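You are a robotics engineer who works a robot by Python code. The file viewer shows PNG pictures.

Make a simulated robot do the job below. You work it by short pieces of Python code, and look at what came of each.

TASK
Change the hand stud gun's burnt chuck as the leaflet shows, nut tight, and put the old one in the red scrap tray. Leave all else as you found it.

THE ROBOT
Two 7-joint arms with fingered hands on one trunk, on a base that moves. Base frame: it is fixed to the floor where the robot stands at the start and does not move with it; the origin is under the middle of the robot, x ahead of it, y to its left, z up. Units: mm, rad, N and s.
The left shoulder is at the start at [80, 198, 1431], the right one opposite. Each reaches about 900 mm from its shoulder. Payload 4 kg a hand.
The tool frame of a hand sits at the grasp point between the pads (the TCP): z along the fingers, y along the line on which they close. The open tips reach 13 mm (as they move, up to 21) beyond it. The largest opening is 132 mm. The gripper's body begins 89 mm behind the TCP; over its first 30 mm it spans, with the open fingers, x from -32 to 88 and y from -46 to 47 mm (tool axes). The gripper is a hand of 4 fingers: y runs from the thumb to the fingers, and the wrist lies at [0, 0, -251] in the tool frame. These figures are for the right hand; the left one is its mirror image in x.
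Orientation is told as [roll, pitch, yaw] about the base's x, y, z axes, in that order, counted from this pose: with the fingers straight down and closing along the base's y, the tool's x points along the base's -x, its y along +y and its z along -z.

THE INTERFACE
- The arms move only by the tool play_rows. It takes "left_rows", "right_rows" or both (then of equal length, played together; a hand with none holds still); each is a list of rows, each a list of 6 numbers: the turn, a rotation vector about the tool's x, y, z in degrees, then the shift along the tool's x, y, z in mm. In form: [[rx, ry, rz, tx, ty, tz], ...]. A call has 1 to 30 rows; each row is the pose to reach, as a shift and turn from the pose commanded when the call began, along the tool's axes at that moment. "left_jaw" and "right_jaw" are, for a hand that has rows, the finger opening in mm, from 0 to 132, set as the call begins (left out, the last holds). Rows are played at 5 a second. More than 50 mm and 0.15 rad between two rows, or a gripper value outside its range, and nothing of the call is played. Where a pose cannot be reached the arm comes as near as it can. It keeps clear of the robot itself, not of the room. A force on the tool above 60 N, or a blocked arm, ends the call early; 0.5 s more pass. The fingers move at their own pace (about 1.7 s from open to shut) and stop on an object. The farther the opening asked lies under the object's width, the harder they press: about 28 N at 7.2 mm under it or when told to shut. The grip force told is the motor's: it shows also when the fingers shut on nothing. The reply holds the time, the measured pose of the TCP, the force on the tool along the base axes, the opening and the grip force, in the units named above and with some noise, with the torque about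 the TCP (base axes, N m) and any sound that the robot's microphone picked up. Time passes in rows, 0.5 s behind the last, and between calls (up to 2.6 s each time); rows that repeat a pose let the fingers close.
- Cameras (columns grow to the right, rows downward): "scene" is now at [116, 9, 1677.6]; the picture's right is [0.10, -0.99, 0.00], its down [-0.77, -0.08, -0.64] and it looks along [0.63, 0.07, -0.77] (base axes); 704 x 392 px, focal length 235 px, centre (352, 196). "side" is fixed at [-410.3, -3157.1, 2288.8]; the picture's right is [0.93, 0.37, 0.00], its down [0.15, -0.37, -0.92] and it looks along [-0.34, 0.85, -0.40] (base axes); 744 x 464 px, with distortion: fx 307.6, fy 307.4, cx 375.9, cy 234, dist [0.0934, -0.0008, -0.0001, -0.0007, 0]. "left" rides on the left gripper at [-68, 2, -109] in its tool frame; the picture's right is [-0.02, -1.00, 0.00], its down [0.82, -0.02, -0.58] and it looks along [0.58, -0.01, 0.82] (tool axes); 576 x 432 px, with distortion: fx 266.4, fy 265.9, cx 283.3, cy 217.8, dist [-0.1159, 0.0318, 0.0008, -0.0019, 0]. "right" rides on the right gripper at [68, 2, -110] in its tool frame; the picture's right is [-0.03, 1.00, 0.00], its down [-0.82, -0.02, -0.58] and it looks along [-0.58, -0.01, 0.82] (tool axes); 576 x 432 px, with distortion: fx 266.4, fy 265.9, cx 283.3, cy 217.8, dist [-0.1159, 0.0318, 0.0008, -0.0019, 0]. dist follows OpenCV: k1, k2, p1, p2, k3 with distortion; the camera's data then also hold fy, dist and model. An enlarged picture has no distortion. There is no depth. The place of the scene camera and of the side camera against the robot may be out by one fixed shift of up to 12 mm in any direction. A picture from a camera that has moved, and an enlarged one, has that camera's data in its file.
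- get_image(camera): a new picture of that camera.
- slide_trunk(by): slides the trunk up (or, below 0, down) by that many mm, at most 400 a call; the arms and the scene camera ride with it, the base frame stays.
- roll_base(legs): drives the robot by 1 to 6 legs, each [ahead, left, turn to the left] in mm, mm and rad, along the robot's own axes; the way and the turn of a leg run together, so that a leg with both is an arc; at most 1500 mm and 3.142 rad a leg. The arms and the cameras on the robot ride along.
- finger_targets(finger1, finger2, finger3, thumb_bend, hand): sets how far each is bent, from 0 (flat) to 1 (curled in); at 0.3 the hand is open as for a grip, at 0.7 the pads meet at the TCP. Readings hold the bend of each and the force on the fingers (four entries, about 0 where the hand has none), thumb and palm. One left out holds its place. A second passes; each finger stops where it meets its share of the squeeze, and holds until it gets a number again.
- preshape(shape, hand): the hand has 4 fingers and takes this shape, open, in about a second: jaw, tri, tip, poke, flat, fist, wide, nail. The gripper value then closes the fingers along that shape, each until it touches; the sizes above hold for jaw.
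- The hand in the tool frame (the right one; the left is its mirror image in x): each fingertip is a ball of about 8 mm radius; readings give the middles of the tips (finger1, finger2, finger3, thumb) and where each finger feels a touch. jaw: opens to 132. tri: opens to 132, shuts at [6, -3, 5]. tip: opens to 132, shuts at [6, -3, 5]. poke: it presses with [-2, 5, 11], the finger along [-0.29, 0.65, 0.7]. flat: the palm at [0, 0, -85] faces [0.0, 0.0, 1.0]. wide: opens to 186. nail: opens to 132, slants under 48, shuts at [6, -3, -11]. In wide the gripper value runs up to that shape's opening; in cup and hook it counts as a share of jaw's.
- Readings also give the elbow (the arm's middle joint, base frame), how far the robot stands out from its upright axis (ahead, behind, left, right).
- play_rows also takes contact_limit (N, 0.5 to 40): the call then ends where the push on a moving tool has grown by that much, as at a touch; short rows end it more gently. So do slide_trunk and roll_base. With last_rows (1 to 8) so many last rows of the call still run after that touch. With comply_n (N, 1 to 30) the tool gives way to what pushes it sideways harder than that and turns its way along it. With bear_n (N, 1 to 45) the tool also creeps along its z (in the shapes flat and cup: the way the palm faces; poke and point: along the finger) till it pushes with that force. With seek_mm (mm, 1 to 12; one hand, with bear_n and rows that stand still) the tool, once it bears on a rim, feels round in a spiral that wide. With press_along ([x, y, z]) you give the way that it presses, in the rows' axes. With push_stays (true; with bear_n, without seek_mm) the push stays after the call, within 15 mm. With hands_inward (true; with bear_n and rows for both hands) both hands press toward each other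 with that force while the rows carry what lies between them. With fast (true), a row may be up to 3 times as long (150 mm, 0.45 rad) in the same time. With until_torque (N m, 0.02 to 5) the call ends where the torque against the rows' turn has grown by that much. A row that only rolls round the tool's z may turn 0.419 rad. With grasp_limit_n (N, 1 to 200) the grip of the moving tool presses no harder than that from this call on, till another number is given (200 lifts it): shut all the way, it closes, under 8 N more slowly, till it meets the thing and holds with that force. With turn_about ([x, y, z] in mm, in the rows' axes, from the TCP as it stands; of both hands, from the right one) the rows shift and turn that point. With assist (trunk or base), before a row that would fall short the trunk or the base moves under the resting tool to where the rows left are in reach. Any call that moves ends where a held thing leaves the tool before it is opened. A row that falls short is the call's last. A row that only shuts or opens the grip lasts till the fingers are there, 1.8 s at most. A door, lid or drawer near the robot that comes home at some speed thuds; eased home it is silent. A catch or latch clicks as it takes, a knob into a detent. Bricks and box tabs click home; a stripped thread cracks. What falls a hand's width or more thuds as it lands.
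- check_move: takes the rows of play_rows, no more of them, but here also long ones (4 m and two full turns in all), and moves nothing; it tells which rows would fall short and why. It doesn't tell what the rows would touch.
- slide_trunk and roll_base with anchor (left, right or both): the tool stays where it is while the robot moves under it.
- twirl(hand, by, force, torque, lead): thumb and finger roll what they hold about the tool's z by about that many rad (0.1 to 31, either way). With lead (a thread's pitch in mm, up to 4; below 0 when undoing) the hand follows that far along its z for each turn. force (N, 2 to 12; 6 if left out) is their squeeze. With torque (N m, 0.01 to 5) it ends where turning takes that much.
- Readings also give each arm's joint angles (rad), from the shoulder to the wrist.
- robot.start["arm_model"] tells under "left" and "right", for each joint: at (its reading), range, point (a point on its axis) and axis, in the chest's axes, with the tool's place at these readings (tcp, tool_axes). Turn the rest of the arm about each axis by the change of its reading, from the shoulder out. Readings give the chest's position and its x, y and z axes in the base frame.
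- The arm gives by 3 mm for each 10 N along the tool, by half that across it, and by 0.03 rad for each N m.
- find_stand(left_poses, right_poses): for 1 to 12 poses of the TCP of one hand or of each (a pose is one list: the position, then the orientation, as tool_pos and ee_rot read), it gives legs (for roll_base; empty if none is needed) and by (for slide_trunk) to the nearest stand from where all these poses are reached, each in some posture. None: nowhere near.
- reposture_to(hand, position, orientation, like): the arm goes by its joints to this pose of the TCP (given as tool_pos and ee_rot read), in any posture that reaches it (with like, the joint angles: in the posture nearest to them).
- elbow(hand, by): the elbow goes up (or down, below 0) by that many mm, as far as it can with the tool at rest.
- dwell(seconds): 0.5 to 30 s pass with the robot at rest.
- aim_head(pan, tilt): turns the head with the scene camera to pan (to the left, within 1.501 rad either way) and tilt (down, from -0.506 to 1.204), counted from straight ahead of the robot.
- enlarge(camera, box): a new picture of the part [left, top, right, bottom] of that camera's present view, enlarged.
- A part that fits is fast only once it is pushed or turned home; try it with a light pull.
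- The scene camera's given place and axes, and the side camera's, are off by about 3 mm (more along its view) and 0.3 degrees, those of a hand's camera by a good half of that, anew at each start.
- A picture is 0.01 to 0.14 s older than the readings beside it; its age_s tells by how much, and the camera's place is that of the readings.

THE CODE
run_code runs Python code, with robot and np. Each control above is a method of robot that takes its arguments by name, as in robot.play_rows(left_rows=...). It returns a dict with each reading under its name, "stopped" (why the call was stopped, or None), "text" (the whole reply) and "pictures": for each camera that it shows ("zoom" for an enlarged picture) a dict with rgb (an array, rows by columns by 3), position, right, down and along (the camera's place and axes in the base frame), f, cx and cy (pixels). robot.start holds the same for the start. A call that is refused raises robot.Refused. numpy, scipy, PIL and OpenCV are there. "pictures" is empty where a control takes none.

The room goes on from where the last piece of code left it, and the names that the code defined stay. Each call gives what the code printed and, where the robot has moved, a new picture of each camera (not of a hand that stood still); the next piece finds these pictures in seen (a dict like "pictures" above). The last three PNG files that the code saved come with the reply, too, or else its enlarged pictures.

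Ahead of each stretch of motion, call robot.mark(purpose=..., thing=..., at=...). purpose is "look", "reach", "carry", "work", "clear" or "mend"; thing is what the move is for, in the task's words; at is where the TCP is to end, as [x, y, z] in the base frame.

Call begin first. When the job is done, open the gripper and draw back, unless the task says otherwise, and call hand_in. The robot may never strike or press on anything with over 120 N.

Request:
begin()

```text
The code runs in /workdir/runs/start0.
clock: 0.0
left_tool_pos: [388.2, 248.5, 986.7]
left_ee_rot: [0.002, -0.002, 0.0]
left_ft_force: [-0.5, -0.1, 1.0]
left_moment: [0.0, 0.0, -0.03]
left_opening: 132.2
left_grip_force: 0.0
left_shape: jaw
left_bend: [0.3, 0.3, 0.3, 0.3]
left_finger forces: [0.1, 0.0, 0.0, 0.1, 0.0, 0.0]
left_fingertips: [[-17.9, 74.2, 5.5], [18.2, 73.4, 5.2], [18.0, -73.9, 5.3], [-17.8, -73.5, 5.2]]
left_joint angles: [0.162, -0.691, 1.218, 1.374, 0.937, -2.44, 2.346]
left_elbow: [84.6, 200.6, 1171.8]
right_tool_pos: [440.3, -129.6, 986.9]
right_ee_rot: [0.0, 0.0, 0.0]
right_ft_force: [0.3, -0.7, 0.0]
right_moment: [0.0, 0.05, -0.02]
right_opening: 132.0
right_grip_force: 0.1
right_shape: jaw
right_bend: [0.3, 0.3, 0.3, 0.3]
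right_finger forces: [0.0, 0.0, 0.0, 0.0, 0.0, 0.1]
right_fingertips: [[18.4, 73.6, 5.0], [-17.8, 75.0, 4.6], [-18.3, -74.7, 4.7], [17.8, -74.9, 5.2]]
right_joint angles: [-0.185, -0.297, 0.864, 1.422, 2.047, 2.635, 0.663]
right_elbow: [150.7, -182.2, 1148.7]
trunk travel left (down, up): [-840.0, 0.0]
robot x, y, heading: [-4.0, -2.3, 0.002]
stands out: [501.0, 275.0, 332.0, 277.0]
chest position: [1.6, -0.3, 1430.1]
chest axes: [[1.0, 0.0, -0.0014], [0.0, 1.0, -0.0002], [0.0014, 0.0002, 1.0]]
head pan, tilt: [0.103, 0.881]
at 0 s; pictures: scene, right, left, side
```

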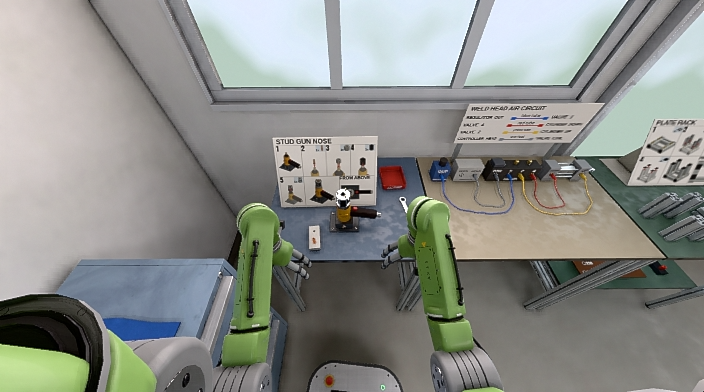

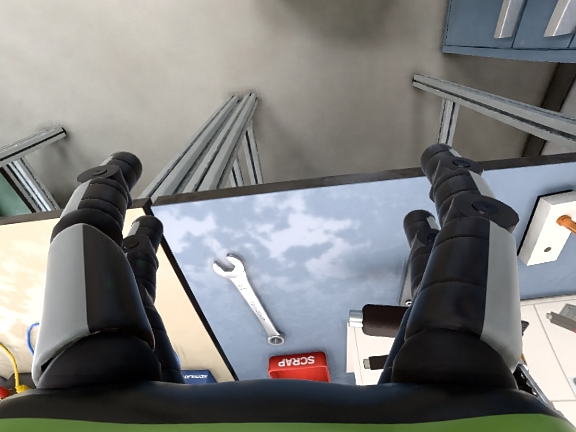

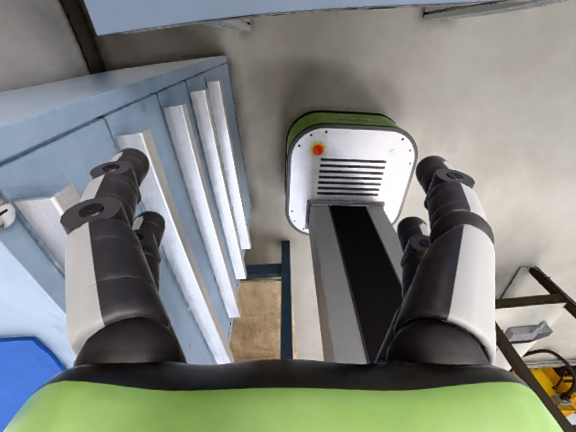

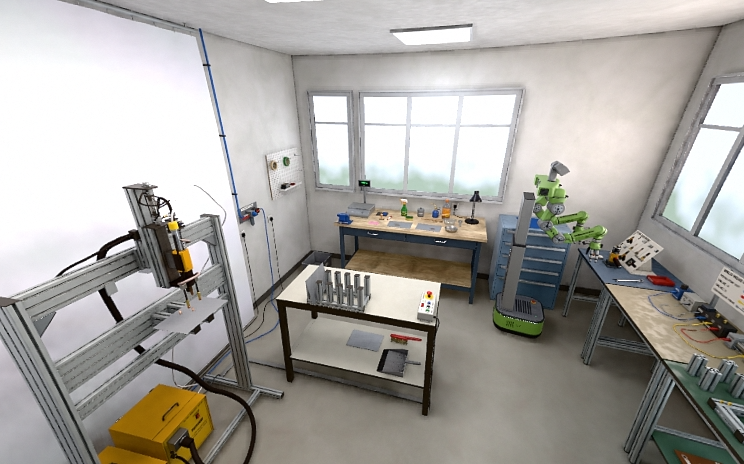

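```python
r=robot.enlarge(camera="scene", box=[268,130,386,212])
r2=robot.enlarge(camera="scene", box=[298,180,416,258])
print(r['text']); print(r['pictures']['zoom']['rgb'].shape)
print(robot.start.keys())
print(robot.start['arm_model'])
```

```text
4.78 times; it has an f, cx and cy of its own
(392, 704, 3)
dict_keys(['stopped', 'text', 'clock', 'left_tool_pos', 'left_ee_rot', 'left_ft_force', 'left_moment', 'left_opening', 'left_grip_force', 'left_shape', 'left_bend', 'left_finger forces', 'left_fingertips', 'left_joint angles', 'left_elbow', 'right_tool_pos', 'right_ee_rot', 'right_ft_force', 'right_moment', 'right_opening', 'right_grip_force', 'right_shape', 'right_bend', 'right_finger forces', 'right_fingertips', 'right_joint angles', 'right_elbow', 'trunk travel left (down, up)', 'robot x, y, heading', 'stands out', 'chest position', 'chest axes', 'head pan, tilt', 'pictures', 'arm_model'])
{'left': {'at': [0.16266, -0.69115, 1.21824, 1.37392, 0.93777, -2.4398, 2.3459], 'range': [[-1.8675, 1.8675], [-1.15192, 2.16421], [-0.45379, 1.65806], [0.03491, 2.56563], [-2.86234, 2.86234], [-2.86234, 2.86234], [-3.00197, 3.00197]], 'point': [[77.9, 197.2, 100.3], [78.0, 197.2, 0.3], [-27.4, 179.9, -129.3], [86.8, 198.7, -256.1], [189.5, 215.5, -258.4], [383.1, 247.3, -190.8], [383.3, 247.4, -260.8]], 'axis': [[-0.0014, -0.0002, 1.0], [0.162, -0.9868, 0.0], [0.162, -0.9868, 0.0], [0.162, -0.9868, 0.0], [-0.933, -0.1532, -0.3256], [-0.608, -0.6189, 0.4973], [-0.0031, -0.0017, 1.0]], 'slides': [False, False, False, False, False, False, False], 'tcp': [383.9, 247.7, -442.2], 'tool_axes': [[-1.0, 0.0008, -0.0031], [0.0008, 1.0, 0.0017], [0.0031, 0.0017, -1.0]]}, 'right': {'at': [-0.18553, -0.29618, 0.86359, 1.42192, 2.04745, 2.63597, 0.66235], 'range': [[-1.8675, 1.8675], [-1.15192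, 2.16421], [-0.45379, 1.65806], [0.03491, 2.56563], [-2.86234, 2.86234], [-2.86234, 2.86234], [-3.00197, 3.00197]], 'point': [[77.9, -197.9, 100.3], [78.0, -197.8, 0.2], [30.1, -206.9, -160.5], [148.8, -184.6, -282.6], [250.9, -165.4, -275.7], [437.1, -130.4, -191.1], [437.2, -130.4, -261.1]], 'axis': [[0.0014, 0.0002, -1.0], [0.1845, -0.9828, 0.0], [0.1845, -0.9828, 0.0], [0.1845, -0.9828, 0.0], [0.8975, 0.1685, 0.4076], [0.6838, 0.5326, -0.4987], [0.0019, 0.0002, -1.0]], 'slides': [False, False, False, False, False, False, False], 'tcp': [437.5, -130.4, -442.5], 'tool_axes': [[-1.0, 0.0001, -0.0019], [0.0001, 1.0, 0.0002], [0.0019, 0.0002, -1.0]]}}
at 0 s; pictures: 002_zoom.png, 003_zoom.png
```

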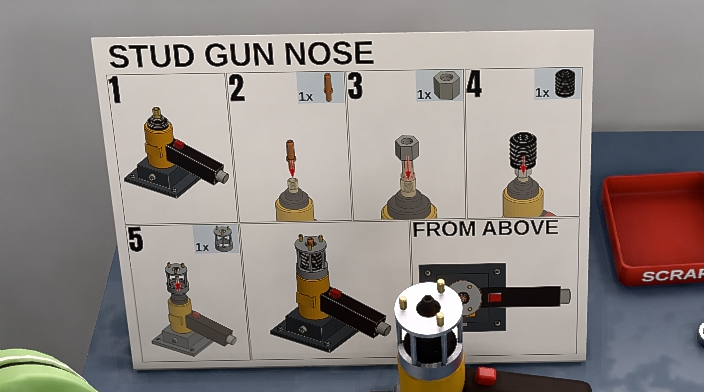

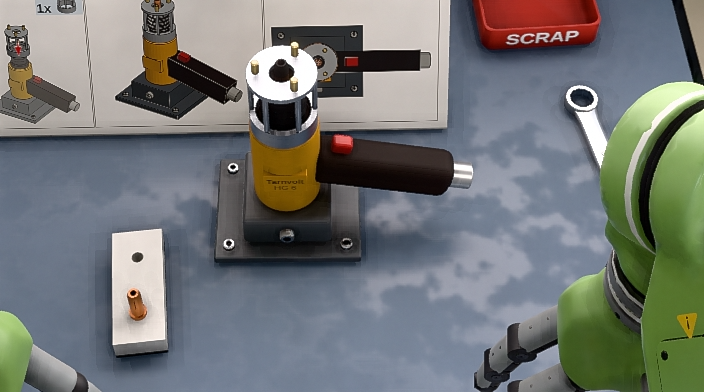

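```python
from PIL import Image
import cv2
def zoom(cam, box, name=None):
    r=robot.enlarge(camera=cam, box=box)
    p=r['pictures']['zoom']
    if name: Image.fromarray(p['rgb']).save(name)
    return p
zoom("scene",[272,142,332,178],'a.png')
zoom("scene",[322,142,382,178],'b.png')
zoom("scene",[274,174,334,210],'c.png')
print(robot.start['pictures']['scene'].keys())
```

```text
dict_keys(['position', 'right', 'down', 'along', 'f', 'cx', 'cy', 'age_s', 'rgb'])
at 0 s; pictures: a.png, b.png, c.png
```

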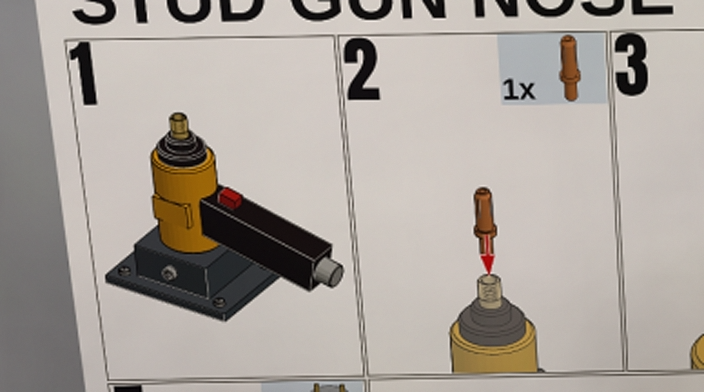

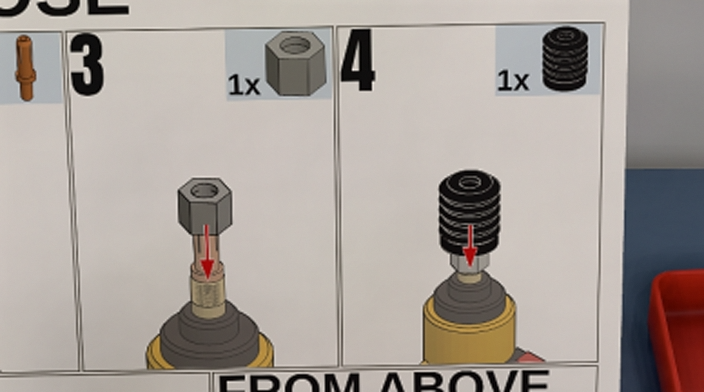

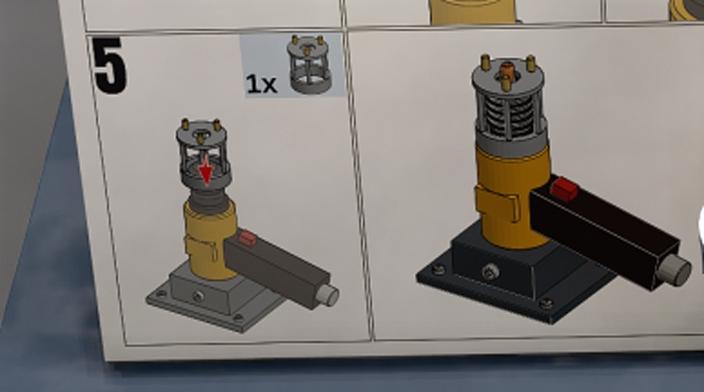

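```python
zoom("scene",[322,174,382,210],'a.png')
zoom("scene",[320,184,390,236],'b.png')
zoom("side",[560,220,690,300],'c.png')
```

```text
at 0 s; pictures: a.png, b.png, c.png
```

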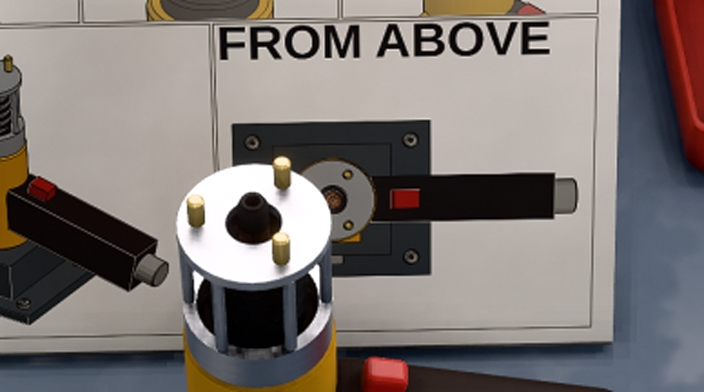

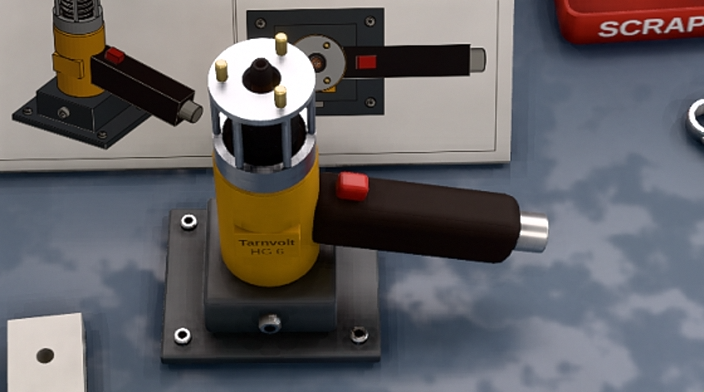

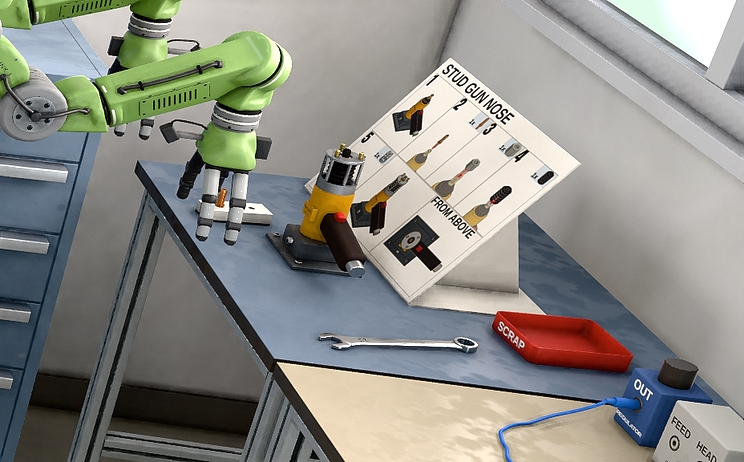

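```python
import json
def cam_of(p):
    return dict(pos=np.array(p['position'],float),R=np.array([p['right'],p['down'],p['along']],float),f=p['f'],fy=p.get('fy',p['f']),cx=p['cx'],cy=p['cy'],dist=p.get('dist'))
def ray(p,u,v):
    c=cam_of(p)
    if c['dist'] is not None:
        K=np.array([[c['f'],0,c['cx']],[0,c['fy'],c['cy']],[0,0,1]],float)
        xy=cv2.undistortPointsIter(np.array([[[u,v]]],float),K,np.array(c['dist'],float),None,None,(cv2.TERM_CRITERIA_COUNT|cv2.TERM_CRITERIA_EPS,100,1e-9))[0,0]
    else:
        xy=np.array([(u-c['cx'])/c['f'],(v-c['cy'])/c['fy']])
    d=c['R'].T@np.array([xy[0],xy[1],1.0])
    return c['pos'],d/np.linalg.norm(d)
def proj(p,X):
    c=cam_of(p)
    X=np.atleast_2d(np.array(X,float))
    q=(X-c['pos'])@c['R'].T
    x=q[:,0]/q[:,2]; y=q[:,1]/q[:,2]
    if c['dist'] is not None:
        k1,k2,p1,p2,k3=c['dist']; r2=x*x+y*y
        g=1+k1*r2+k2*r2**2+k3*r2**3
        x,y=x*g+2*p1*x*y+p2*(r2+2*x*x), y*g+p1*(r2+2*y*y)+2*p2*x*y
    return np.stack([c['f']*x+c['cx'],c['fy']*y+c['cy']],1)
def onz(p,u,v,z):
    o,d=ray(p,u,v); return o+d*(z-o[2])/d[2]
def tri(*obs):
    A=np.zeros((3,3)); b=np.zeros(3); L=[]
    for p,u,v in obs:
        o,d=ray(p,u,v); M=np.eye(3)-np.outer(d,d); A+=M; b+=M@o; L.append((o,M))
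    X=np.linalg.solve(A,b)
    return X,[round(float(np.linalg.norm(M@(X-o))),2) for o,M in L]
np.set_printoptions(precision=2,suppress=True)
S1=zoom("scene",[318,184,388,236],'a.png')
D1=zoom("side",[596,236,646,276],'b.png')
S2=zoom("scene",[290,220,346,256],'c.png')
for p in (S1,D1,S2): print({k:v for k,v in p.items() if k!='rgb'})
```

```text
{'position': array([ 116. ,    9. , 1677.6]), 'right': array([ 0.1 , -0.99,  0.  ]), 'down': array([-0.77, -0.08, -0.64]), 'along': array([ 0.63,  0.07, -0.77]), 'f': 1770.7, 'cx': 344.5, 'cy': 90.5, 'age_s': 0.095}
{'position': array([ -410.3, -3157.1,  2288.8]), 'right': array([0.93, 0.37, 0.  ]), 'down': array([ 0.15, -0.37, -0.92]), 'along': array([-0.34,  0.85, -0.4 ]), 'f': 3697.5, 'cx': -2424.1, 'cy': -22.5, 'age_s': 0.101}
{'position': array([ 116. ,    9. , 1677.6]), 'right': array([ 0.1 , -0.99,  0.  ]), 'down': array([-0.77, -0.08, -0.64]), 'along': array([ 0.63,  0.07, -0.77]), 'f': 2557.6, 'cx': 722.2, 'cy': -261.3, 'age_s': 0.095}
at 0 s; pictures: a.png, b.png, c.png
```

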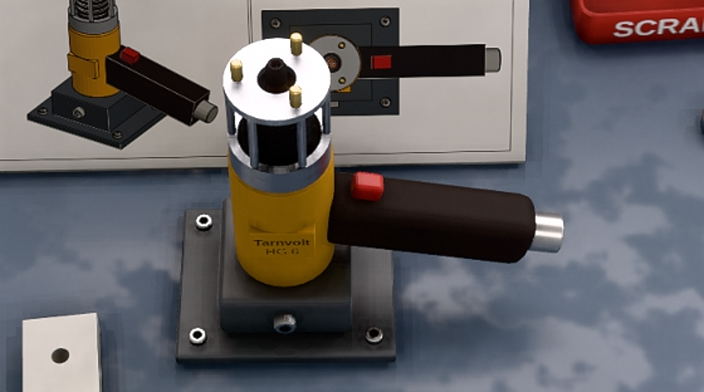

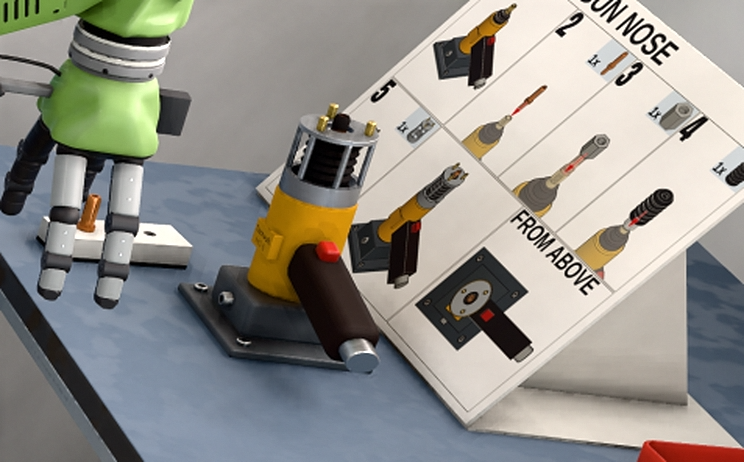

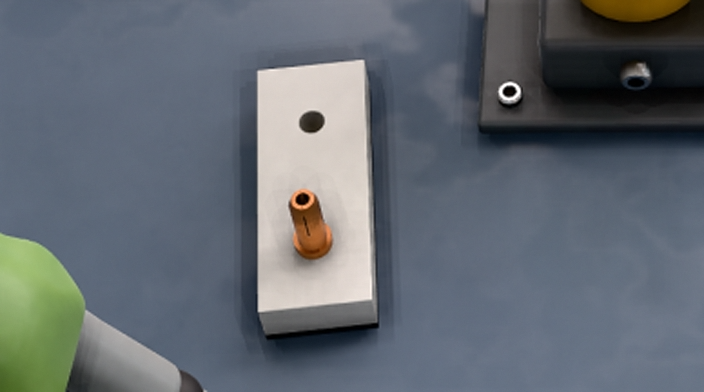

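```python
np.set_printoptions(precision=4,suppress=True)
print(S1['right'],S1['down'],S1['along'],D1['right'])
np.set_printoptions(precision=1,suppress=True)
print('old tip',tri((S1,276,62),(D1,342,117)))
print('pin a',tri((S1,236,63),(D1,324,116)), tri((S1,236,63),(D1,334,104)))
print('pin b',tri((S1,296,36),(D1,371,123)))
print('pin c',tri((S1,295,89),(D1,324,116)))
print('new tip',tri((S2,303,198),(D1,95,197)))
print('hole',tri((S2,312,122),(D1,150,233)))
print('btn',tri((S1,367,181),(D1,328,248)))
print('plate near right',tri((S1,396,356),(D1,229,352)))
print('plate near left',tri((S1,177,355),(D1,179,284)))
R1=zoom("right",[190,230,400,400],'a.png')
S3=zoom("scene",[372,158,432,218],'b.png')
D3=zoom("side",[606,262,676,296],'c.png')
```

```text
[ 0.1032 -0.9947  0.0001] [-0.7682 -0.0797 -0.6352] [ 0.6318  0.0655 -0.7723] [0.93   0.3676 0.    ]
old tip (array([ 655.1,   98.1, 1030.2]), [3.61, 3.61])
pin a (array([ 652.7,  117.7, 1024. ]), [7.51, 7.51]) (array([ 652.4,  116.8, 1032.2]), [2.41, 2.41])
pin b (array([ 672. ,   90.5, 1031.3]), [3.27, 3.27])
pin c (array([ 638.9,   86.9, 1032.6]), [2.5, 2.5])
new tip (array([537.6, 199.5, 889. ]), [2.39, 2.39])
hole (array([585.8, 209.9, 859.1]), [1.82, 1.82])
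btn (array([659.3,  53.9, 935.7]), [3.37, 3.37])
plate near right (array([611.3,  32.8, 843.1]), [3.88, 3.88])
plate near left (array([600.2, 151. , 843.3]), [3.36, 3.36])
at 0 s; pictures: a.png, b.png, c.png
```

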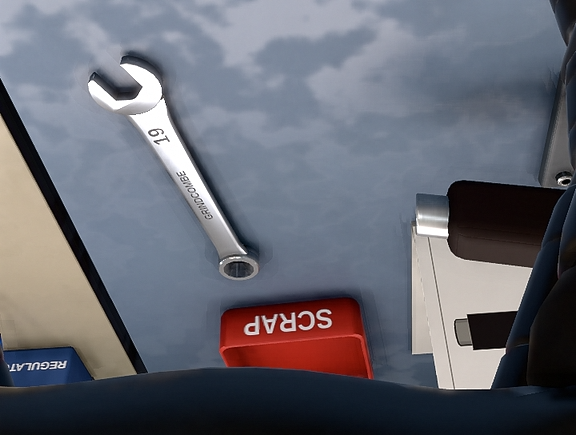

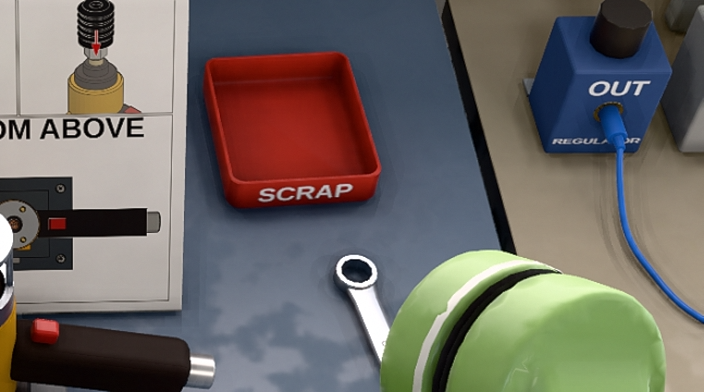

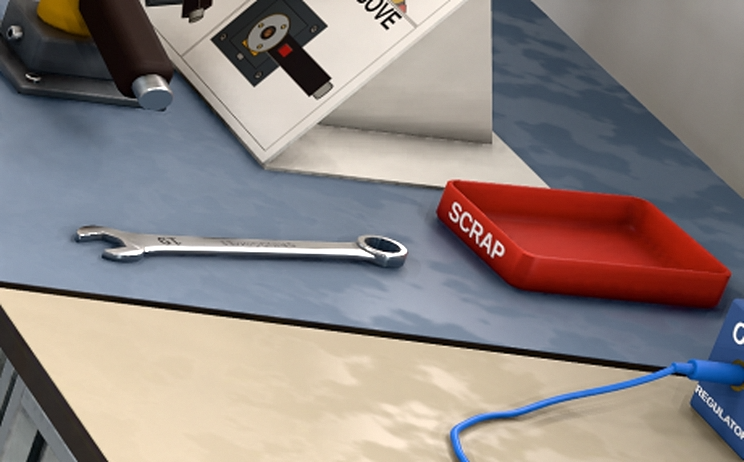

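```python
print('ring',tri((S3,357,270),(R1,239,266),(D3,383,245)), tri((S3,357,270),(R1,239,266)),tri((R1,239,266),(D3,383,245)))
print('jaw tip1',tri((R1,92,76),(D3,103,251)))
print('jaw tip2',tri((R1,123,62),(D3,78,229)))
print('handle end',tri((R1,417,213),(S3,212,372)))
print('tray near left top',tri((S3,224,181),(D3,448,184)))
print('tray near right top',tri((S3,381,174),(D3,524,256)))
print('tray far right top',tri((S3,345,54),(D3,731,270)))
print('tray far left top',tri((S3,207,60),(D3,642,198)))
print('leaflet near right',tri((S3,181,309),(D3,266,168)))
sc=robot.start['pictures']['scene']; sd=robot.start['pictures']['side']
L=zoom("scene",[268,130,386,212]); D4=zoom("side",[560,220,690,300])
print('leaflet top right',tri((L,593,30),(D4,581,164)))
print('leaflet top left',tri((L,92,37),(D4,451,58)))
for u,v in [(310,261),(416,260),(416,158),(280,262)]: print(onz(sc,u,v,836))
```

```text
ring (array([ 794.1, -150.7,  850.9]), [2.05, 3.48, 5.39]) (array([ 793.2, -150. ,  855.3]), [0.46, 0.46]) (array([ 792.6, -151.4,  850.8]), [4.37, 4.37])
jaw tip1 (array([ 610. , -223.5,  845. ]), [5.17, 5.17])
jaw tip2 (array([ 597.5, -204. ,  848.9]), [4.39, 4.39])
handle end (array([667.4, -50.3, 898.8]), [0.86, 0.86])
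tray near left top (array([855.7, -56.4, 860.8]), [3.84, 3.84])
tray near right top (array([ 867.9, -166.8,  866.2]), [4.58, 4.58])
tray far right top (array([ 990. , -144.6,  868.8]), [2.29, 2.29])
tray far left top (array([973.8, -40.6, 866.2]), [3.41, 3.41])
leaflet near right (array([756. , -31.5, 838.5]), [3.07, 3.07])
leaflet top right (array([ 904. ,  -11.8, 1100.1]), [2.68, 2.68])
leaflet top left (array([ 853.8,  404.3, 1099.7]), [1.5, 1.5])
[471.8 205.4 836. ]
[ 517.2 -193.3  836. ]
[1101.7 -233.1  836. ]
[456.2 317.  836. ]
at 0 s; pictures: 016_zoom.png, 017_zoom.png
```

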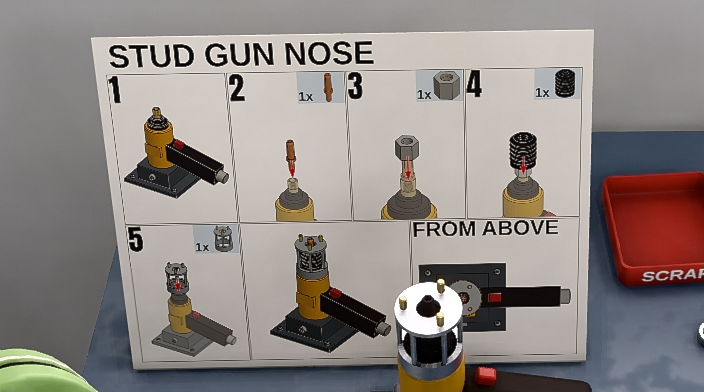

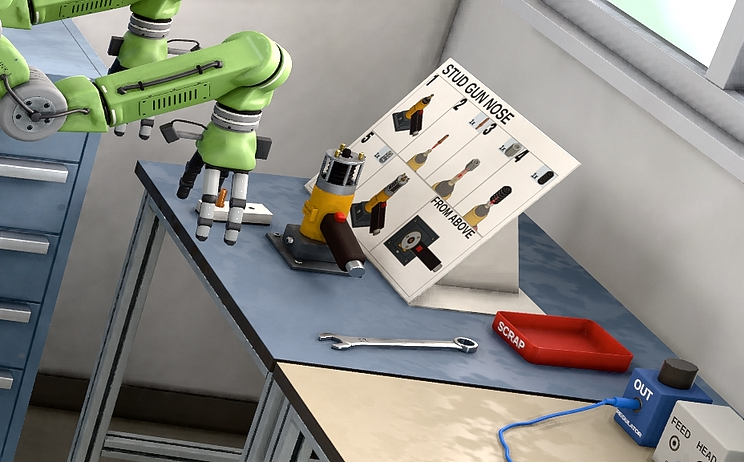

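```python
from scipy.spatial.transform import Rotation as Rot, Slerp
from scipy.optimize import least_squares
R0=np.diag([-1.,1,-1])
def RM(rpy): return Rot.from_euler('xyz',rpy).as_matrix()@R0
def RPY(R): return Rot.from_matrix(R@R0).as_euler('xyz')
AM=robot.start['arm_model']
def fk(h,q,pts=False):
    m=AM[h]; R=np.eye(3); t=np.zeros(3); P=[]
    for i in range(7):
        a=np.array(m['axis'][i]); a=a/np.linalg.norm(a); p=np.array(m['point'][i])
        P.append(R@p+t)
        Ri=Rot.from_rotvec(a*(q[i]-m['at'][i])).as_matrix()
        t=R@(p-Ri@p)+t; R=R@Ri
    out=(R@np.array(m['tcp'])+t, R@np.array(m['tool_axes']).T)
    return out+(np.array(P),) if pts else out
def ik(h,p,R,chest,q0=None,cyaw=0):
    m=AM[h]; lo,hi=np.array(m['range']).T
    q0=np.clip(np.array(m['at'] if q0 is None else q0),lo+1e-3,hi-1e-3)
    C=Rot.from_euler('z',cyaw).as_matrix()
    pc=C.T@(np.array(p)-chest); Rc=C.T@R
    def f(q):
        a,b=fk(h,q)
        return np.r_[a-pc,300*Rot.from_matrix(b@Rc.T).as_rotvec(),1.0*(q-q0)]
    s=least_squares(f,q0,bounds=(lo,hi))
    e=f(s.x); return s.x,np.linalg.norm(e[:6]),np.min(np.minimum(s.x-lo,hi-s.x))
np.set_printoptions(precision=2,suppress=True)
tests=[('left',[655,98,1000],-1.57),('left',[655,98,1120],-1.57),('left',[538,200,870],-1.57),('left',[560,290,870],-1.57),('left',[540,100,850],-1.57),('left',[900,-90,900],-1.57),
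('right',[690,-185,845],0.3),('right',[550,40,990],0.5),('right',[655,-20,990],1.57),('right',[655,98,1000],0.5),('right',[900,-100,890],0),('right',[538,200,870],0.5)]
for chest in ([150,0,1330],[200,0,1330],[200,0,1280],[200,30,1380]):
    print(chest)
    for h,p,yw in tests:
        q,e,mg=ik(h,p,RM([0,0,yw]),np.array(chest,float))
        print('  ',h,p,q,round(e,1),round(mg,2))
for u,v in [(112,252),(86,372)]: print(onz(L,u,v,840))
print('cabinet',tri((sc,224,259),(sd,562,226)))
```

```text
[150, 0, 1330]
   left [655, 98, 1000] [-0.23 -0.11  1.33  0.84  1.3  -2.86  1.53] 0.0 0.0
   left [655, 98, 1120] [-0.23  0.19  1.66  0.21  1.3  -2.86  1.53] 34.0 0.0
   left [538, 200, 870] [ 0.01 -0.51  0.89  1.57  1.03 -2.55  1.02] 0.0 0.31
   left [560, 290, 870] [ 0.27 -0.36  0.82  1.5   1.04 -2.57  0.77] 0.0 0.3
   left [540, 100, 850] [-0.3  -0.48  0.91  1.45  0.91 -2.4   1.21] 0.0 0.46
   left [900, -90, 900] [-0.4   1.31 -0.21  0.33  0.44 -1.5   0.84] 82.8 0.24
   right [690, -185, 845] [-0.03  0.12  0.6   1.09  2.32  2.27  0.48] 0.0 0.54
   right [550, 40, 990] [-0.64 -0.32  1.44  0.94  1.85  2.85  0.42] 0.0 0.01
   right [655, -20, 990] [-0.39 -0.02  1.31  0.69  2.05  2.63 -0.7 ] 0.0 0.23
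   right [655, 98, 1000] [-0.61  0.36  0.85  0.82  1.95  2.75  0.48] 0.0 0.11
   right [900, -100, 890] [-0.14  1.29 -0.21  0.33  2.68  1.57  1.25] 45.4 0.18
   right [538, 200, 870] [-0.91  0.33  0.47  1.02  2.3   2.3   1.14] 0.0 0.56
[200, 0, 1330]
   left [655, 98, 1000] [-0.26 -0.39  1.54  0.91  1.3  -2.86  1.56] 0.0 0.0
   left [655, 98, 1120] [-0.26 -0.24  1.66  0.75  1.3  -2.86  1.56] 72.9 0.0
   left [538, 200, 870] [ 0.01 -0.68  0.88  1.75  1.02 -2.55  1.01] 0.0 0.32
   left [560, 290, 870] [ 0.32 -0.52  0.82  1.67  1.06 -2.6   0.75] 0.0 0.26
   left [540, 100, 850] [-0.36 -0.65  0.92  1.61  0.91 -2.39  1.26] 0.0 0.47
   left [900, -90, 900] [-0.43  1.3  -0.21  0.33  0.47 -1.58  0.9 ] 47.8 0.24
   right [690, -185, 845] [-0.03 -0.1   0.7   1.25  2.26  2.36  0.42] 0.0 0.51
   right [550, 40, 990] [-0.72 -0.54  1.57  1.04  1.85  2.86  0.49] 0.0 0.0
   right [655, -20, 990] [-0.44 -0.28  1.51  0.76  2.03  2.66 -0.67] 0.0 0.14
   right [655, 98, 1000] [-0.67  0.13  1.11  0.82  1.88  2.82  0.48] 0.0 0.04
   right [900, -100, 890] [-0.16  1.27 -0.21  0.33  2.64  1.65  1.23] 8.2 0.22
   right [538, 200, 870] [-0.99  0.2   0.54  1.13  2.24  2.38  1.16] 0.0 0.48
[200, 0, 1280]
   left [655, 98, 1000] [-0.26 -0.38  1.66  0.82  1.3  -2.86  1.56] 23.8 0.0
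   left [655, 98, 1120] [-0.26  0.36  1.66  0.03  1.3  -2.86  1.56] 96.3 0.0
   left [538, 200, 870] [ 0.01 -0.75  1.07  1.73  1.3  -2.86  1.29] 0.0 0.0
   left [560, 290, 870] [ 0.32 -0.62  1.08  1.59  1.3  -2.86  0.98] 0.0 0.0
   left [540, 100, 850] [-0.36 -0.69  1.06  1.63  1.12 -2.66  1.48] 0.0 0.2
   left [900, -90, 900] [-0.43  1.38 -0.21  0.33  0.52 -1.7   0.95] 38.9 0.24
   right [690, -185, 845] [-0.03 -0.15  0.89  1.21  2.11  2.56  0.27] 0.0 0.3
   right [550, 40, 990] [-0.72 -0.56  1.66  1.02  1.85  2.86  0.49] 27.5 0.0
   right [655, -20, 990] [-0.44 -0.24  1.66  0.65  1.85  2.86 -0.85] 2.3 0.0
   right [655, 98, 1000] [-0.67  0.14  1.37  0.55  1.85  2.86  0.44] 0.0 0.0
   right [900, -100, 890] [-0.16  1.22 -0.09  0.41  2.54  1.88  1.13] 0.1 0.32
   right [538, 200, 870] [-0.99  0.19  0.66  1.13  2.06  2.63  0.98] 0.0 0.24
[200, 30, 1380]
   left [655, 98, 1000] [-0.33 -0.26  1.17  1.14  1.25 -2.81  1.58] 0.0 0.05
   left [655, 98, 1120] [-0.33 -0.29  1.66  0.74  1.3  -2.86  1.63] 33.7 0.0
   left [538, 200, 870] [-0.1  -0.68  0.84  1.64  0.81 -2.25  0.91] 0.0 0.47
   left [560, 290, 870] [ 0.22 -0.57  0.8   1.58  0.83 -2.28  0.61] 0.0 0.58
   left [540, 100, 850] [-0.45 -0.6   0.86  1.47  0.75 -2.15  1.2 ] 0.0 0.56
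   left [900, -90, 900] [-0.47  1.23 -0.21  0.33  0.41 -1.44  0.89] 69.6 0.24
   right [690, -185, 845] [ 0.04 -0.06  0.58  1.2   2.4   2.14  0.49] 0.0 0.46
   right [550, 40, 990] [-0.65 -0.53  1.26  1.31  1.9   2.8   0.48] 0.0 0.06
   right [655, -20, 990] [-0.37 -0.31  1.3   0.98  2.1   2.58 -0.67] 0.0 0.29
   right [655, 98, 1000] [-0.61  0.06  0.93  1.03  1.97  2.73  0.51] 0.0 0.14
   right [900, -100, 890] [-0.11  1.2  -0.21  0.33  2.7   1.53  1.23] 18.0 0.17
   right [538, 200, 870] [-0.96  0.11  0.5   1.16  2.36  2.21  1.24] 0.0 0.5
[846.45 450.84 840.  ]
[696.81 428.66 840.  ]
cabinet (array([ 303.11,  375.79, 1077.58]), [44.9, 44.9])
at 0 s; pictures: none, as the robot has not moved
```

```python
tests=[('left',[655,98,1000],-1.57),('left',[655,98,1100],-1.57),('left',[538,200,870],-1.57),('left',[600,290,870],-1.57),('left',[540,100,850],-1.57),('left',[880,-70,900],-1.57),
('right',[690,-185,845],0.3),('right',[550,40,990],0.5),('right',[550,40,1060],0.5),('right',[655,-20,990],1.57),('right',[655,98,1000],0.5),('right',[655,98,1100],0.5),('right',[900,-100,890],0),('right',[538,200,870],0.5)]
for chest in ([180,0,1430],[230,0,1430],[230,40,1430],[260,0,1430]):
    print(chest)
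    for h,p,yw in tests:
        q,e,mg=ik(h,p,RM([0,0,yw]),np.array(chest,float))
        print('  ',h,p,q,round(e,1),round(mg,2))
zoom("side",[470,150,660,350],'a.png')
zoom("scene",[40,230,420,392],'b.png')
```

```text
[180, 0, 1430]
   left [655, 98, 1000] [-0.25 -0.16  0.91  1.22  1.05 -2.59  1.3 ] 0.0 0.27
   left [655, 98, 1100] [-0.25 -0.28  1.47  0.87  1.3  -2.86  1.54] 0.0 0.0
   left [538, 200, 870] [ 0.01 -0.59  0.77  1.47  0.68 -2.03  0.67] 0.0 0.56
   left [600, 290, 870] [ 0.27 -0.31  0.71  1.26  0.68 -2.04  0.42] 0.0 0.82
   left [540, 100, 850] [-0.33 -0.52  0.77  1.34  0.63 -1.94  0.96] 0.0 0.63
   left [880, -70, 900] [-0.41  1.16 -0.21  0.33  0.38 -1.35  0.79] 68.3 0.24
   right [690, -185, 845] [-0.03  0.08  0.44  1.05  2.53  1.9   0.69] 0.0 0.33
   right [550, 40, 990] [-0.68 -0.25  0.86  1.38  2.05  2.64  0.66] 0.0 0.22
   right [550, 40, 1060] [-0.68 -0.4   1.32  1.14  1.88  2.83  0.49] 0.0 0.03
   right [655, -20, 990] [-0.42 -0.09  0.94  1.05  2.21  2.43 -0.51] 0.0 0.43
   right [655, 98, 1000] [-0.64  0.27  0.59  1.04  2.2   2.45  0.77] 0.0 0.41
   right [655, 98, 1100] [-0.64  0.22  1.01  0.82  1.9   2.8   0.47] 0.0 0.06
   right [900, -100, 890] [-0.15  1.13 -0.21  0.33  2.76  1.36  1.34] 51.2 0.11
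   right [538, 200, 870] [-0.96  0.31  0.33  0.93  2.53  1.91  1.41] 0.0 0.33
[230, 0, 1430]
   left [655, 98, 1000] [-0.28 -0.37  1.    1.36  1.1  -2.65  1.38] 0.0 0.22
   left [655, 98, 1100] [-0.28 -0.57  1.64  0.99  1.3  -2.86  1.58] 0.0 0.0
   left [538, 200, 870] [ 0.01 -0.76  0.77  1.61  0.66 -1.99  0.65] 0.0 0.4
   left [600, 290, 870] [ 0.31 -0.48  0.74  1.41  0.69 -2.05  0.38] 0.0 0.67
   left [540, 100, 850] [-0.4  -0.69  0.79  1.47  0.62 -1.91  1.02] 0.0 0.47
   left [880, -70, 900] [-0.44  1.14 -0.21  0.33  0.4  -1.41  0.84] 34.6 0.24
   right [690, -185, 845] [-0.03 -0.13  0.51  1.22  2.5   1.96  0.66] 0.0 0.36
   right [550, 40, 990] [-0.78 -0.4   0.9   1.51  2.01  2.68  0.71] 0.0 0.18
   right [550, 40, 1060] [-0.78 -0.59  1.39  1.25  1.85  2.86  0.56] 0.0 0.01
   right [655, -20, 990] [-0.47 -0.3   1.05  1.17  2.18  2.48 -0.49] 0.0 0.39
   right [655, 98, 1000] [-0.71  0.09  0.7   1.16  2.11  2.56  0.75] 0.0 0.31
   right [655, 98, 1100] [-0.71 -0.01  1.24  0.83  1.86  2.85  0.49] 0.0 0.01
   right [900, -100, 890] [-0.16  1.11 -0.21  0.33  2.73  1.43  1.33] 15.2 0.13
   right [538, 200, 870] [-1.05  0.19  0.39  1.04  2.5   1.97  1.47] 0.0 0.37
[230, 40, 1430]
   left [655, 98, 1000] [-0.38 -0.33  1.    1.3   1.08 -2.61  1.46] 0.0 0.25
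   left [655, 98, 1100] [-0.38 -0.49  1.6   0.95  1.3  -2.86  1.68] 0.0 0.0
   left [538, 200, 870] [-0.16 -0.76  0.79  1.59  0.66 -1.99  0.82] 0.0 0.4
   left [600, 290, 870] [ 0.18 -0.52  0.75  1.43  0.68 -2.04  0.51] 0.0 0.63
   left [540, 100, 850] [-0.54 -0.63  0.8   1.41  0.62 -1.92  1.16] 0.0 0.52
   left [880, -70, 900] [-0.49  1.15 -0.21  0.33  0.4  -1.39  0.89] 47.8 0.24
   right [690, -185, 845] [ 0.07 -0.13  0.52  1.21  2.5   1.96  0.56] 0.0 0.36
   right [550, 40, 990] [-0.69 -0.51  0.94  1.58  2.01  2.68  0.63] 0.0 0.18
   right [550, 40, 1060] [-0.69 -0.73  1.44  1.34  1.87  2.84  0.48] 0.0 0.02
   right [655, -20, 990] [-0.38 -0.39  1.1   1.2   2.18  2.48 -0.59] 0.0 0.39
   right [655, 98, 1000] [-0.64 -0.03  0.79  1.22  2.08  2.6   0.64] 0.0 0.26
   right [655, 98, 1100] [-0.64 -0.15  1.37  0.84  1.85  2.85  0.42] 0.0 0.01
   right [900, -100, 890] [-0.1   1.11 -0.21  0.33  2.73  1.43  1.26] 11.5 0.13
   right [538, 200, 870] [-1.    0.04  0.45  1.16  2.46  2.03  1.39] 0.0 0.4
[260, 0, 1430]
   left [655, 98, 1000] [-0.3  -0.49  1.04  1.45  1.12 -2.66  1.42] 0.0 0.2
   left [655, 98, 1100] [-0.3  -0.72  1.66  1.13  1.3  -2.86  1.6 ] 4.4 0.0
   left [538, 200, 870] [ 0.01 -0.85  0.76  1.69  0.64 -1.95  0.62] 0.0 0.3
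   left [600, 290, 870] [ 0.34 -0.58  0.74  1.5   0.68 -2.04  0.34] 0.0 0.57
   left [540, 100, 850] [-0.45 -0.78  0.79  1.54  0.6  -1.89  1.05] 0.0 0.37
   left [880, -70, 900] [-0.46  1.13 -0.21  0.33  0.42 -1.45  0.88] 14.9 0.24
   right [690, -185, 845] [-0.04 -0.24  0.54  1.31  2.49  1.98  0.66] 0.0 0.37
   right [550, 40, 990] [-0.84 -0.47  0.9   1.58  1.99  2.7   0.76] 0.0 0.16
   right [550, 40, 1060] [-0.84 -0.69  1.42  1.33  1.85  2.86  0.62] 0.0 0.0
   right [655, -20, 990] [-0.51 -0.42  1.1   1.25  2.16  2.49 -0.47] 0.0 0.37
   right [655, 98, 1000] [-0.75 -0.01  0.76  1.23  2.07  2.61  0.75] 0.0 0.25
   right [655, 98, 1100] [-0.75 -0.14  1.35  0.84  1.85  2.86  0.53] 0.0 0.0
   right [900, -100, 890] [-0.17  0.87 -0.01  0.5   2.66  1.63  1.26] 0.1 0.21
   right [538, 200, 870] [-1.11  0.13  0.41  1.09  2.48  2.    1.51] 0.0 0.38
at 0 s; pictures: a.png, b.png
```

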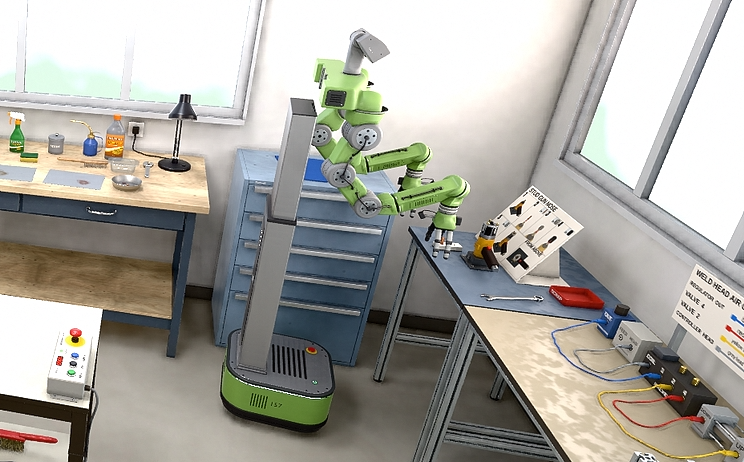

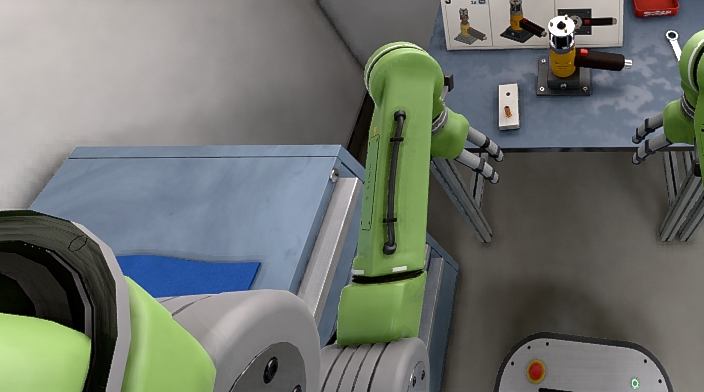

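```python
B1=zoom("scene",[40,230,420,392]); B2=zoom("side",[470,150,660,350])
X,e=tri((B1,536,370),(B2,312,350)); print('estop',X,e)
print('base front',onz(B1,570,335,X[2]-15),onz(B1,520,340,X[2]-15),onz(B1,640,350,X[2]-15))
print('leg right',onz(B1,668,240,0),onz(B2,412,474-12,0),'leg left',onz(B1,487,242,0),onz(B2,378,380,0))
print('cabinet corner',tri((B1,340,146),(B2,404,170)), onz(B1,458,265,0))
```

```text
estop [135.33 120.42 254.34] [2.83, 2.83]
base front [221.69  41.71 239.34] [196.81 174.47 239.34] [ 208.38 -147.48  239.34]
leg right [ 551.58 -268.74    0.  ] [ 552.56 -201.08    0.  ] leg left [478.45 372.08   0.  ] [492.83 374.56   0.  ]
cabinet corner (array([ 350.42,  363.27, 1110.92]), [12.15, 12.15]) [396.25 454.39   0.  ]
at 0 s; pictures: 020_zoom.png, 021_zoom.png
```

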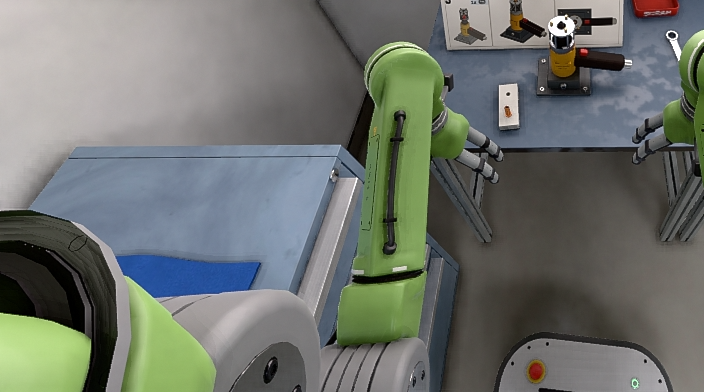

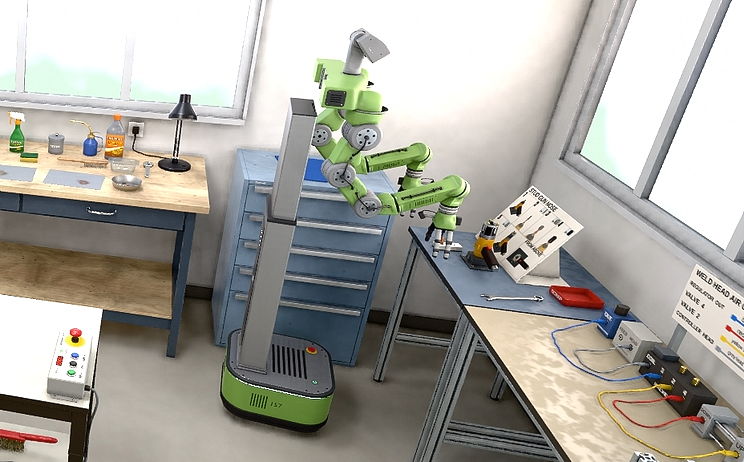

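```python
ST={}
def show(r,hs=('left','right')):
    ST.update({k:v for k,v in r.items() if k not in('pictures','text')})
    print('stopped:',r.get('stopped'),'t',r.get('clock'))
    for h in hs:
        if h+'_tool_pos' in r:
            print(h,'pos',r[h+'_tool_pos'],'rot',r[h+'_ee_rot'],'F',r[h+'_ft_force'],'M',r[h+'_moment'],'open',r[h+'_opening'],'grip',r[h+'_grip_force'])
robot.mark(purpose="reach",thing="stud gun",at=[588,248,987])
r=robot.roll_base(legs=[[200,0,0]])
print(r['text']); show(r)
```

```text
clock: 3.0
left_tool_pos: [590.1, 247.8, 987.0]
left_ee_rot: [0.002, 0.003, -0.002]
left_ft_force: [-0.3, 0.4, -0.5]
left_moment: [0.0, 0.0, 0.02]
left_opening: 132.2
left_grip_force: 0.1
left_shape: jaw
left_bend: [0.3, 0.3, 0.3, 0.3]
left_finger forces: [0.0, 0.1, 0.0, 0.1, 0.0, 0.0]
left_fingertips: [[-17.9, 74.2, 5.5], [18.2, 73.4, 5.2], [18.0, -73.9, 5.3], [-17.8, -73.5, 5.2]]
left_joint angles: [0.162, -0.66, 1.175, 1.412, 0.979, -2.496, 2.388]
left_elbow: [290.7, 197.4, 1163.7]
right_tool_pos: [644.3, -129.8, 985.0]
right_ee_rot: [0.0, 0.005, -0.001]
right_ft_force: [-0.2, 0.2, 0.0]
right_moment: [0.01, 0.03, 0.04]
right_opening: 132.0
right_grip_force: 0.1
right_shape: jaw
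right_bend: [0.3, 0.3, 0.3, 0.3]
right_finger forces: [0.0, 0.0, 0.1, 0.1, 0.1, 0.1]
right_fingertips: [[18.4, 73.6, 5.0], [-17.8, 75.0, 4.6], [-18.3, -74.7, 4.7], [17.8, -74.9, 5.2]]
right_joint angles: [-0.185, -0.312, 0.904, 1.393, 2.051, 2.632, 0.667]
right_elbow: [351.5, -183.1, 1146.5]
trunk travel left (down, up): [-837.0, 3.0]
robot x, y, heading: [201.5, 2.6, -0.001]
stands out: [505.0, 275.0, 332.0, 277.0]
chest position: [205.7, 0.4, 1427.4]
chest axes: [[1.0, -0.0009, -0.0033], [0.0009, 1.0, -0.0003], [0.0033, 0.0002, 1.0]]
head pan, tilt: [0.103, 0.881]
stopped: None t 3.0
left pos [590.1, 247.8, 987.0] rot [0.002, 0.003, -0.002] F [-0.3, 0.4, -0.5] M [0.0, 0.0, 0.02] open 132.2 grip 0.1
right pos [644.3, -129.8, 985.0] rot [0.0, 0.005, -0.001] F [-0.2, 0.2, 0.0] M [0.01, 0.03, 0.04] open 132.0 grip 0.1
at 3 s; pictures: scene, right, left, side
```

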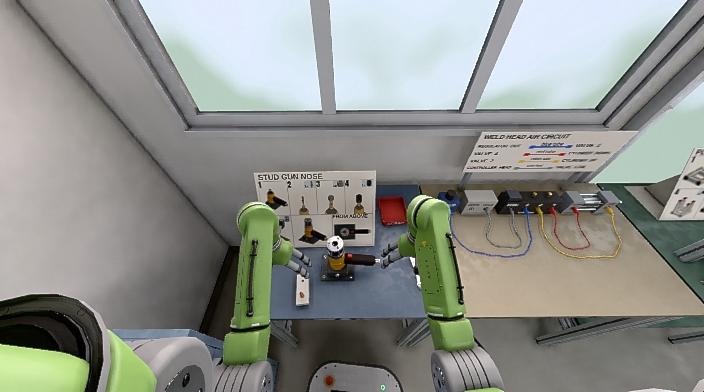

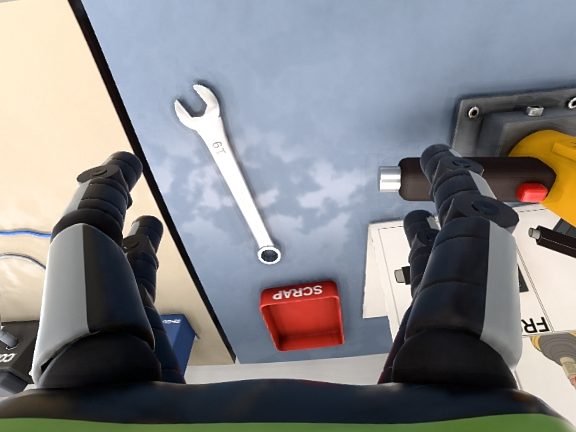

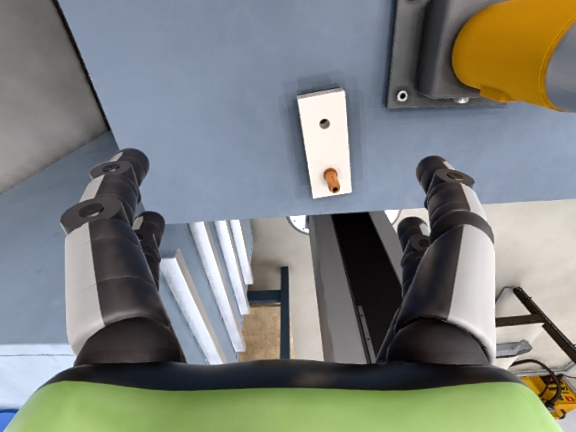

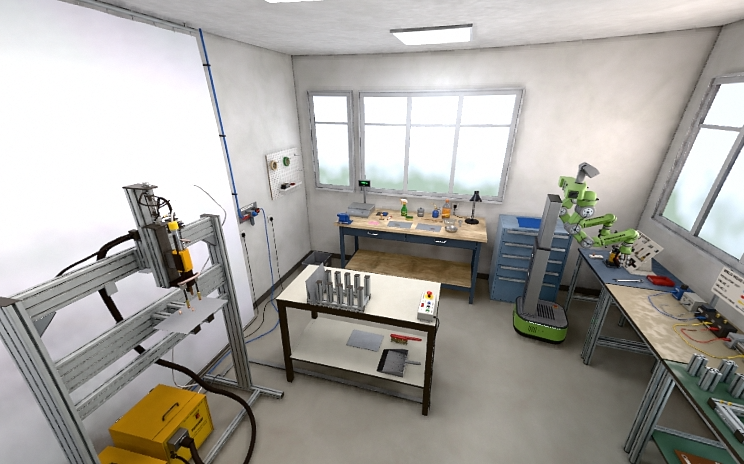

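```python
P0=dict(seen)
S4=zoom("scene",[312,228,378,286],'a.png')
R2=zoom("right",[130,70,340,280],'b.png')
L2=zoom("left",[280,70,440,210],'c.png')
```

```text
at 3 s; pictures: a.png, b.png, c.png
```

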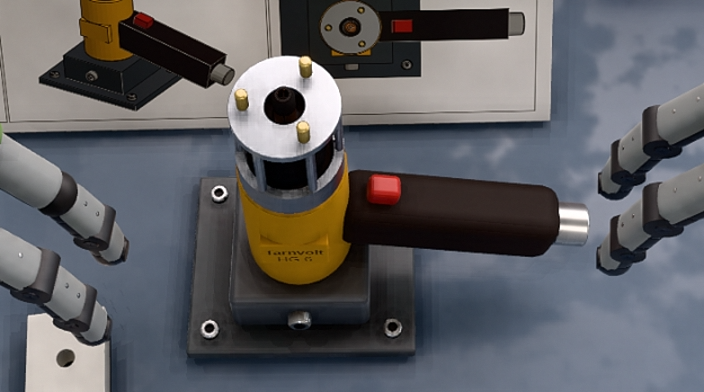

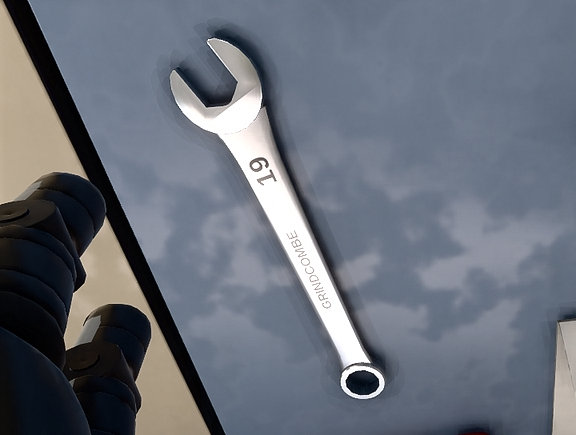

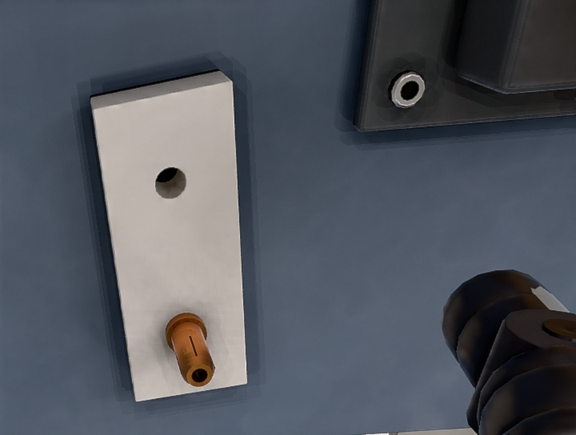

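```python
S5=zoom("scene",[326,210,380,246],'a.png')
R3=zoom("right",[366,80,576,240],'b.png')
S6=zoom("scene",[280,262,360,312],'c.png')
```

```text
at 3 s; pictures: a.png, b.png, c.png
```

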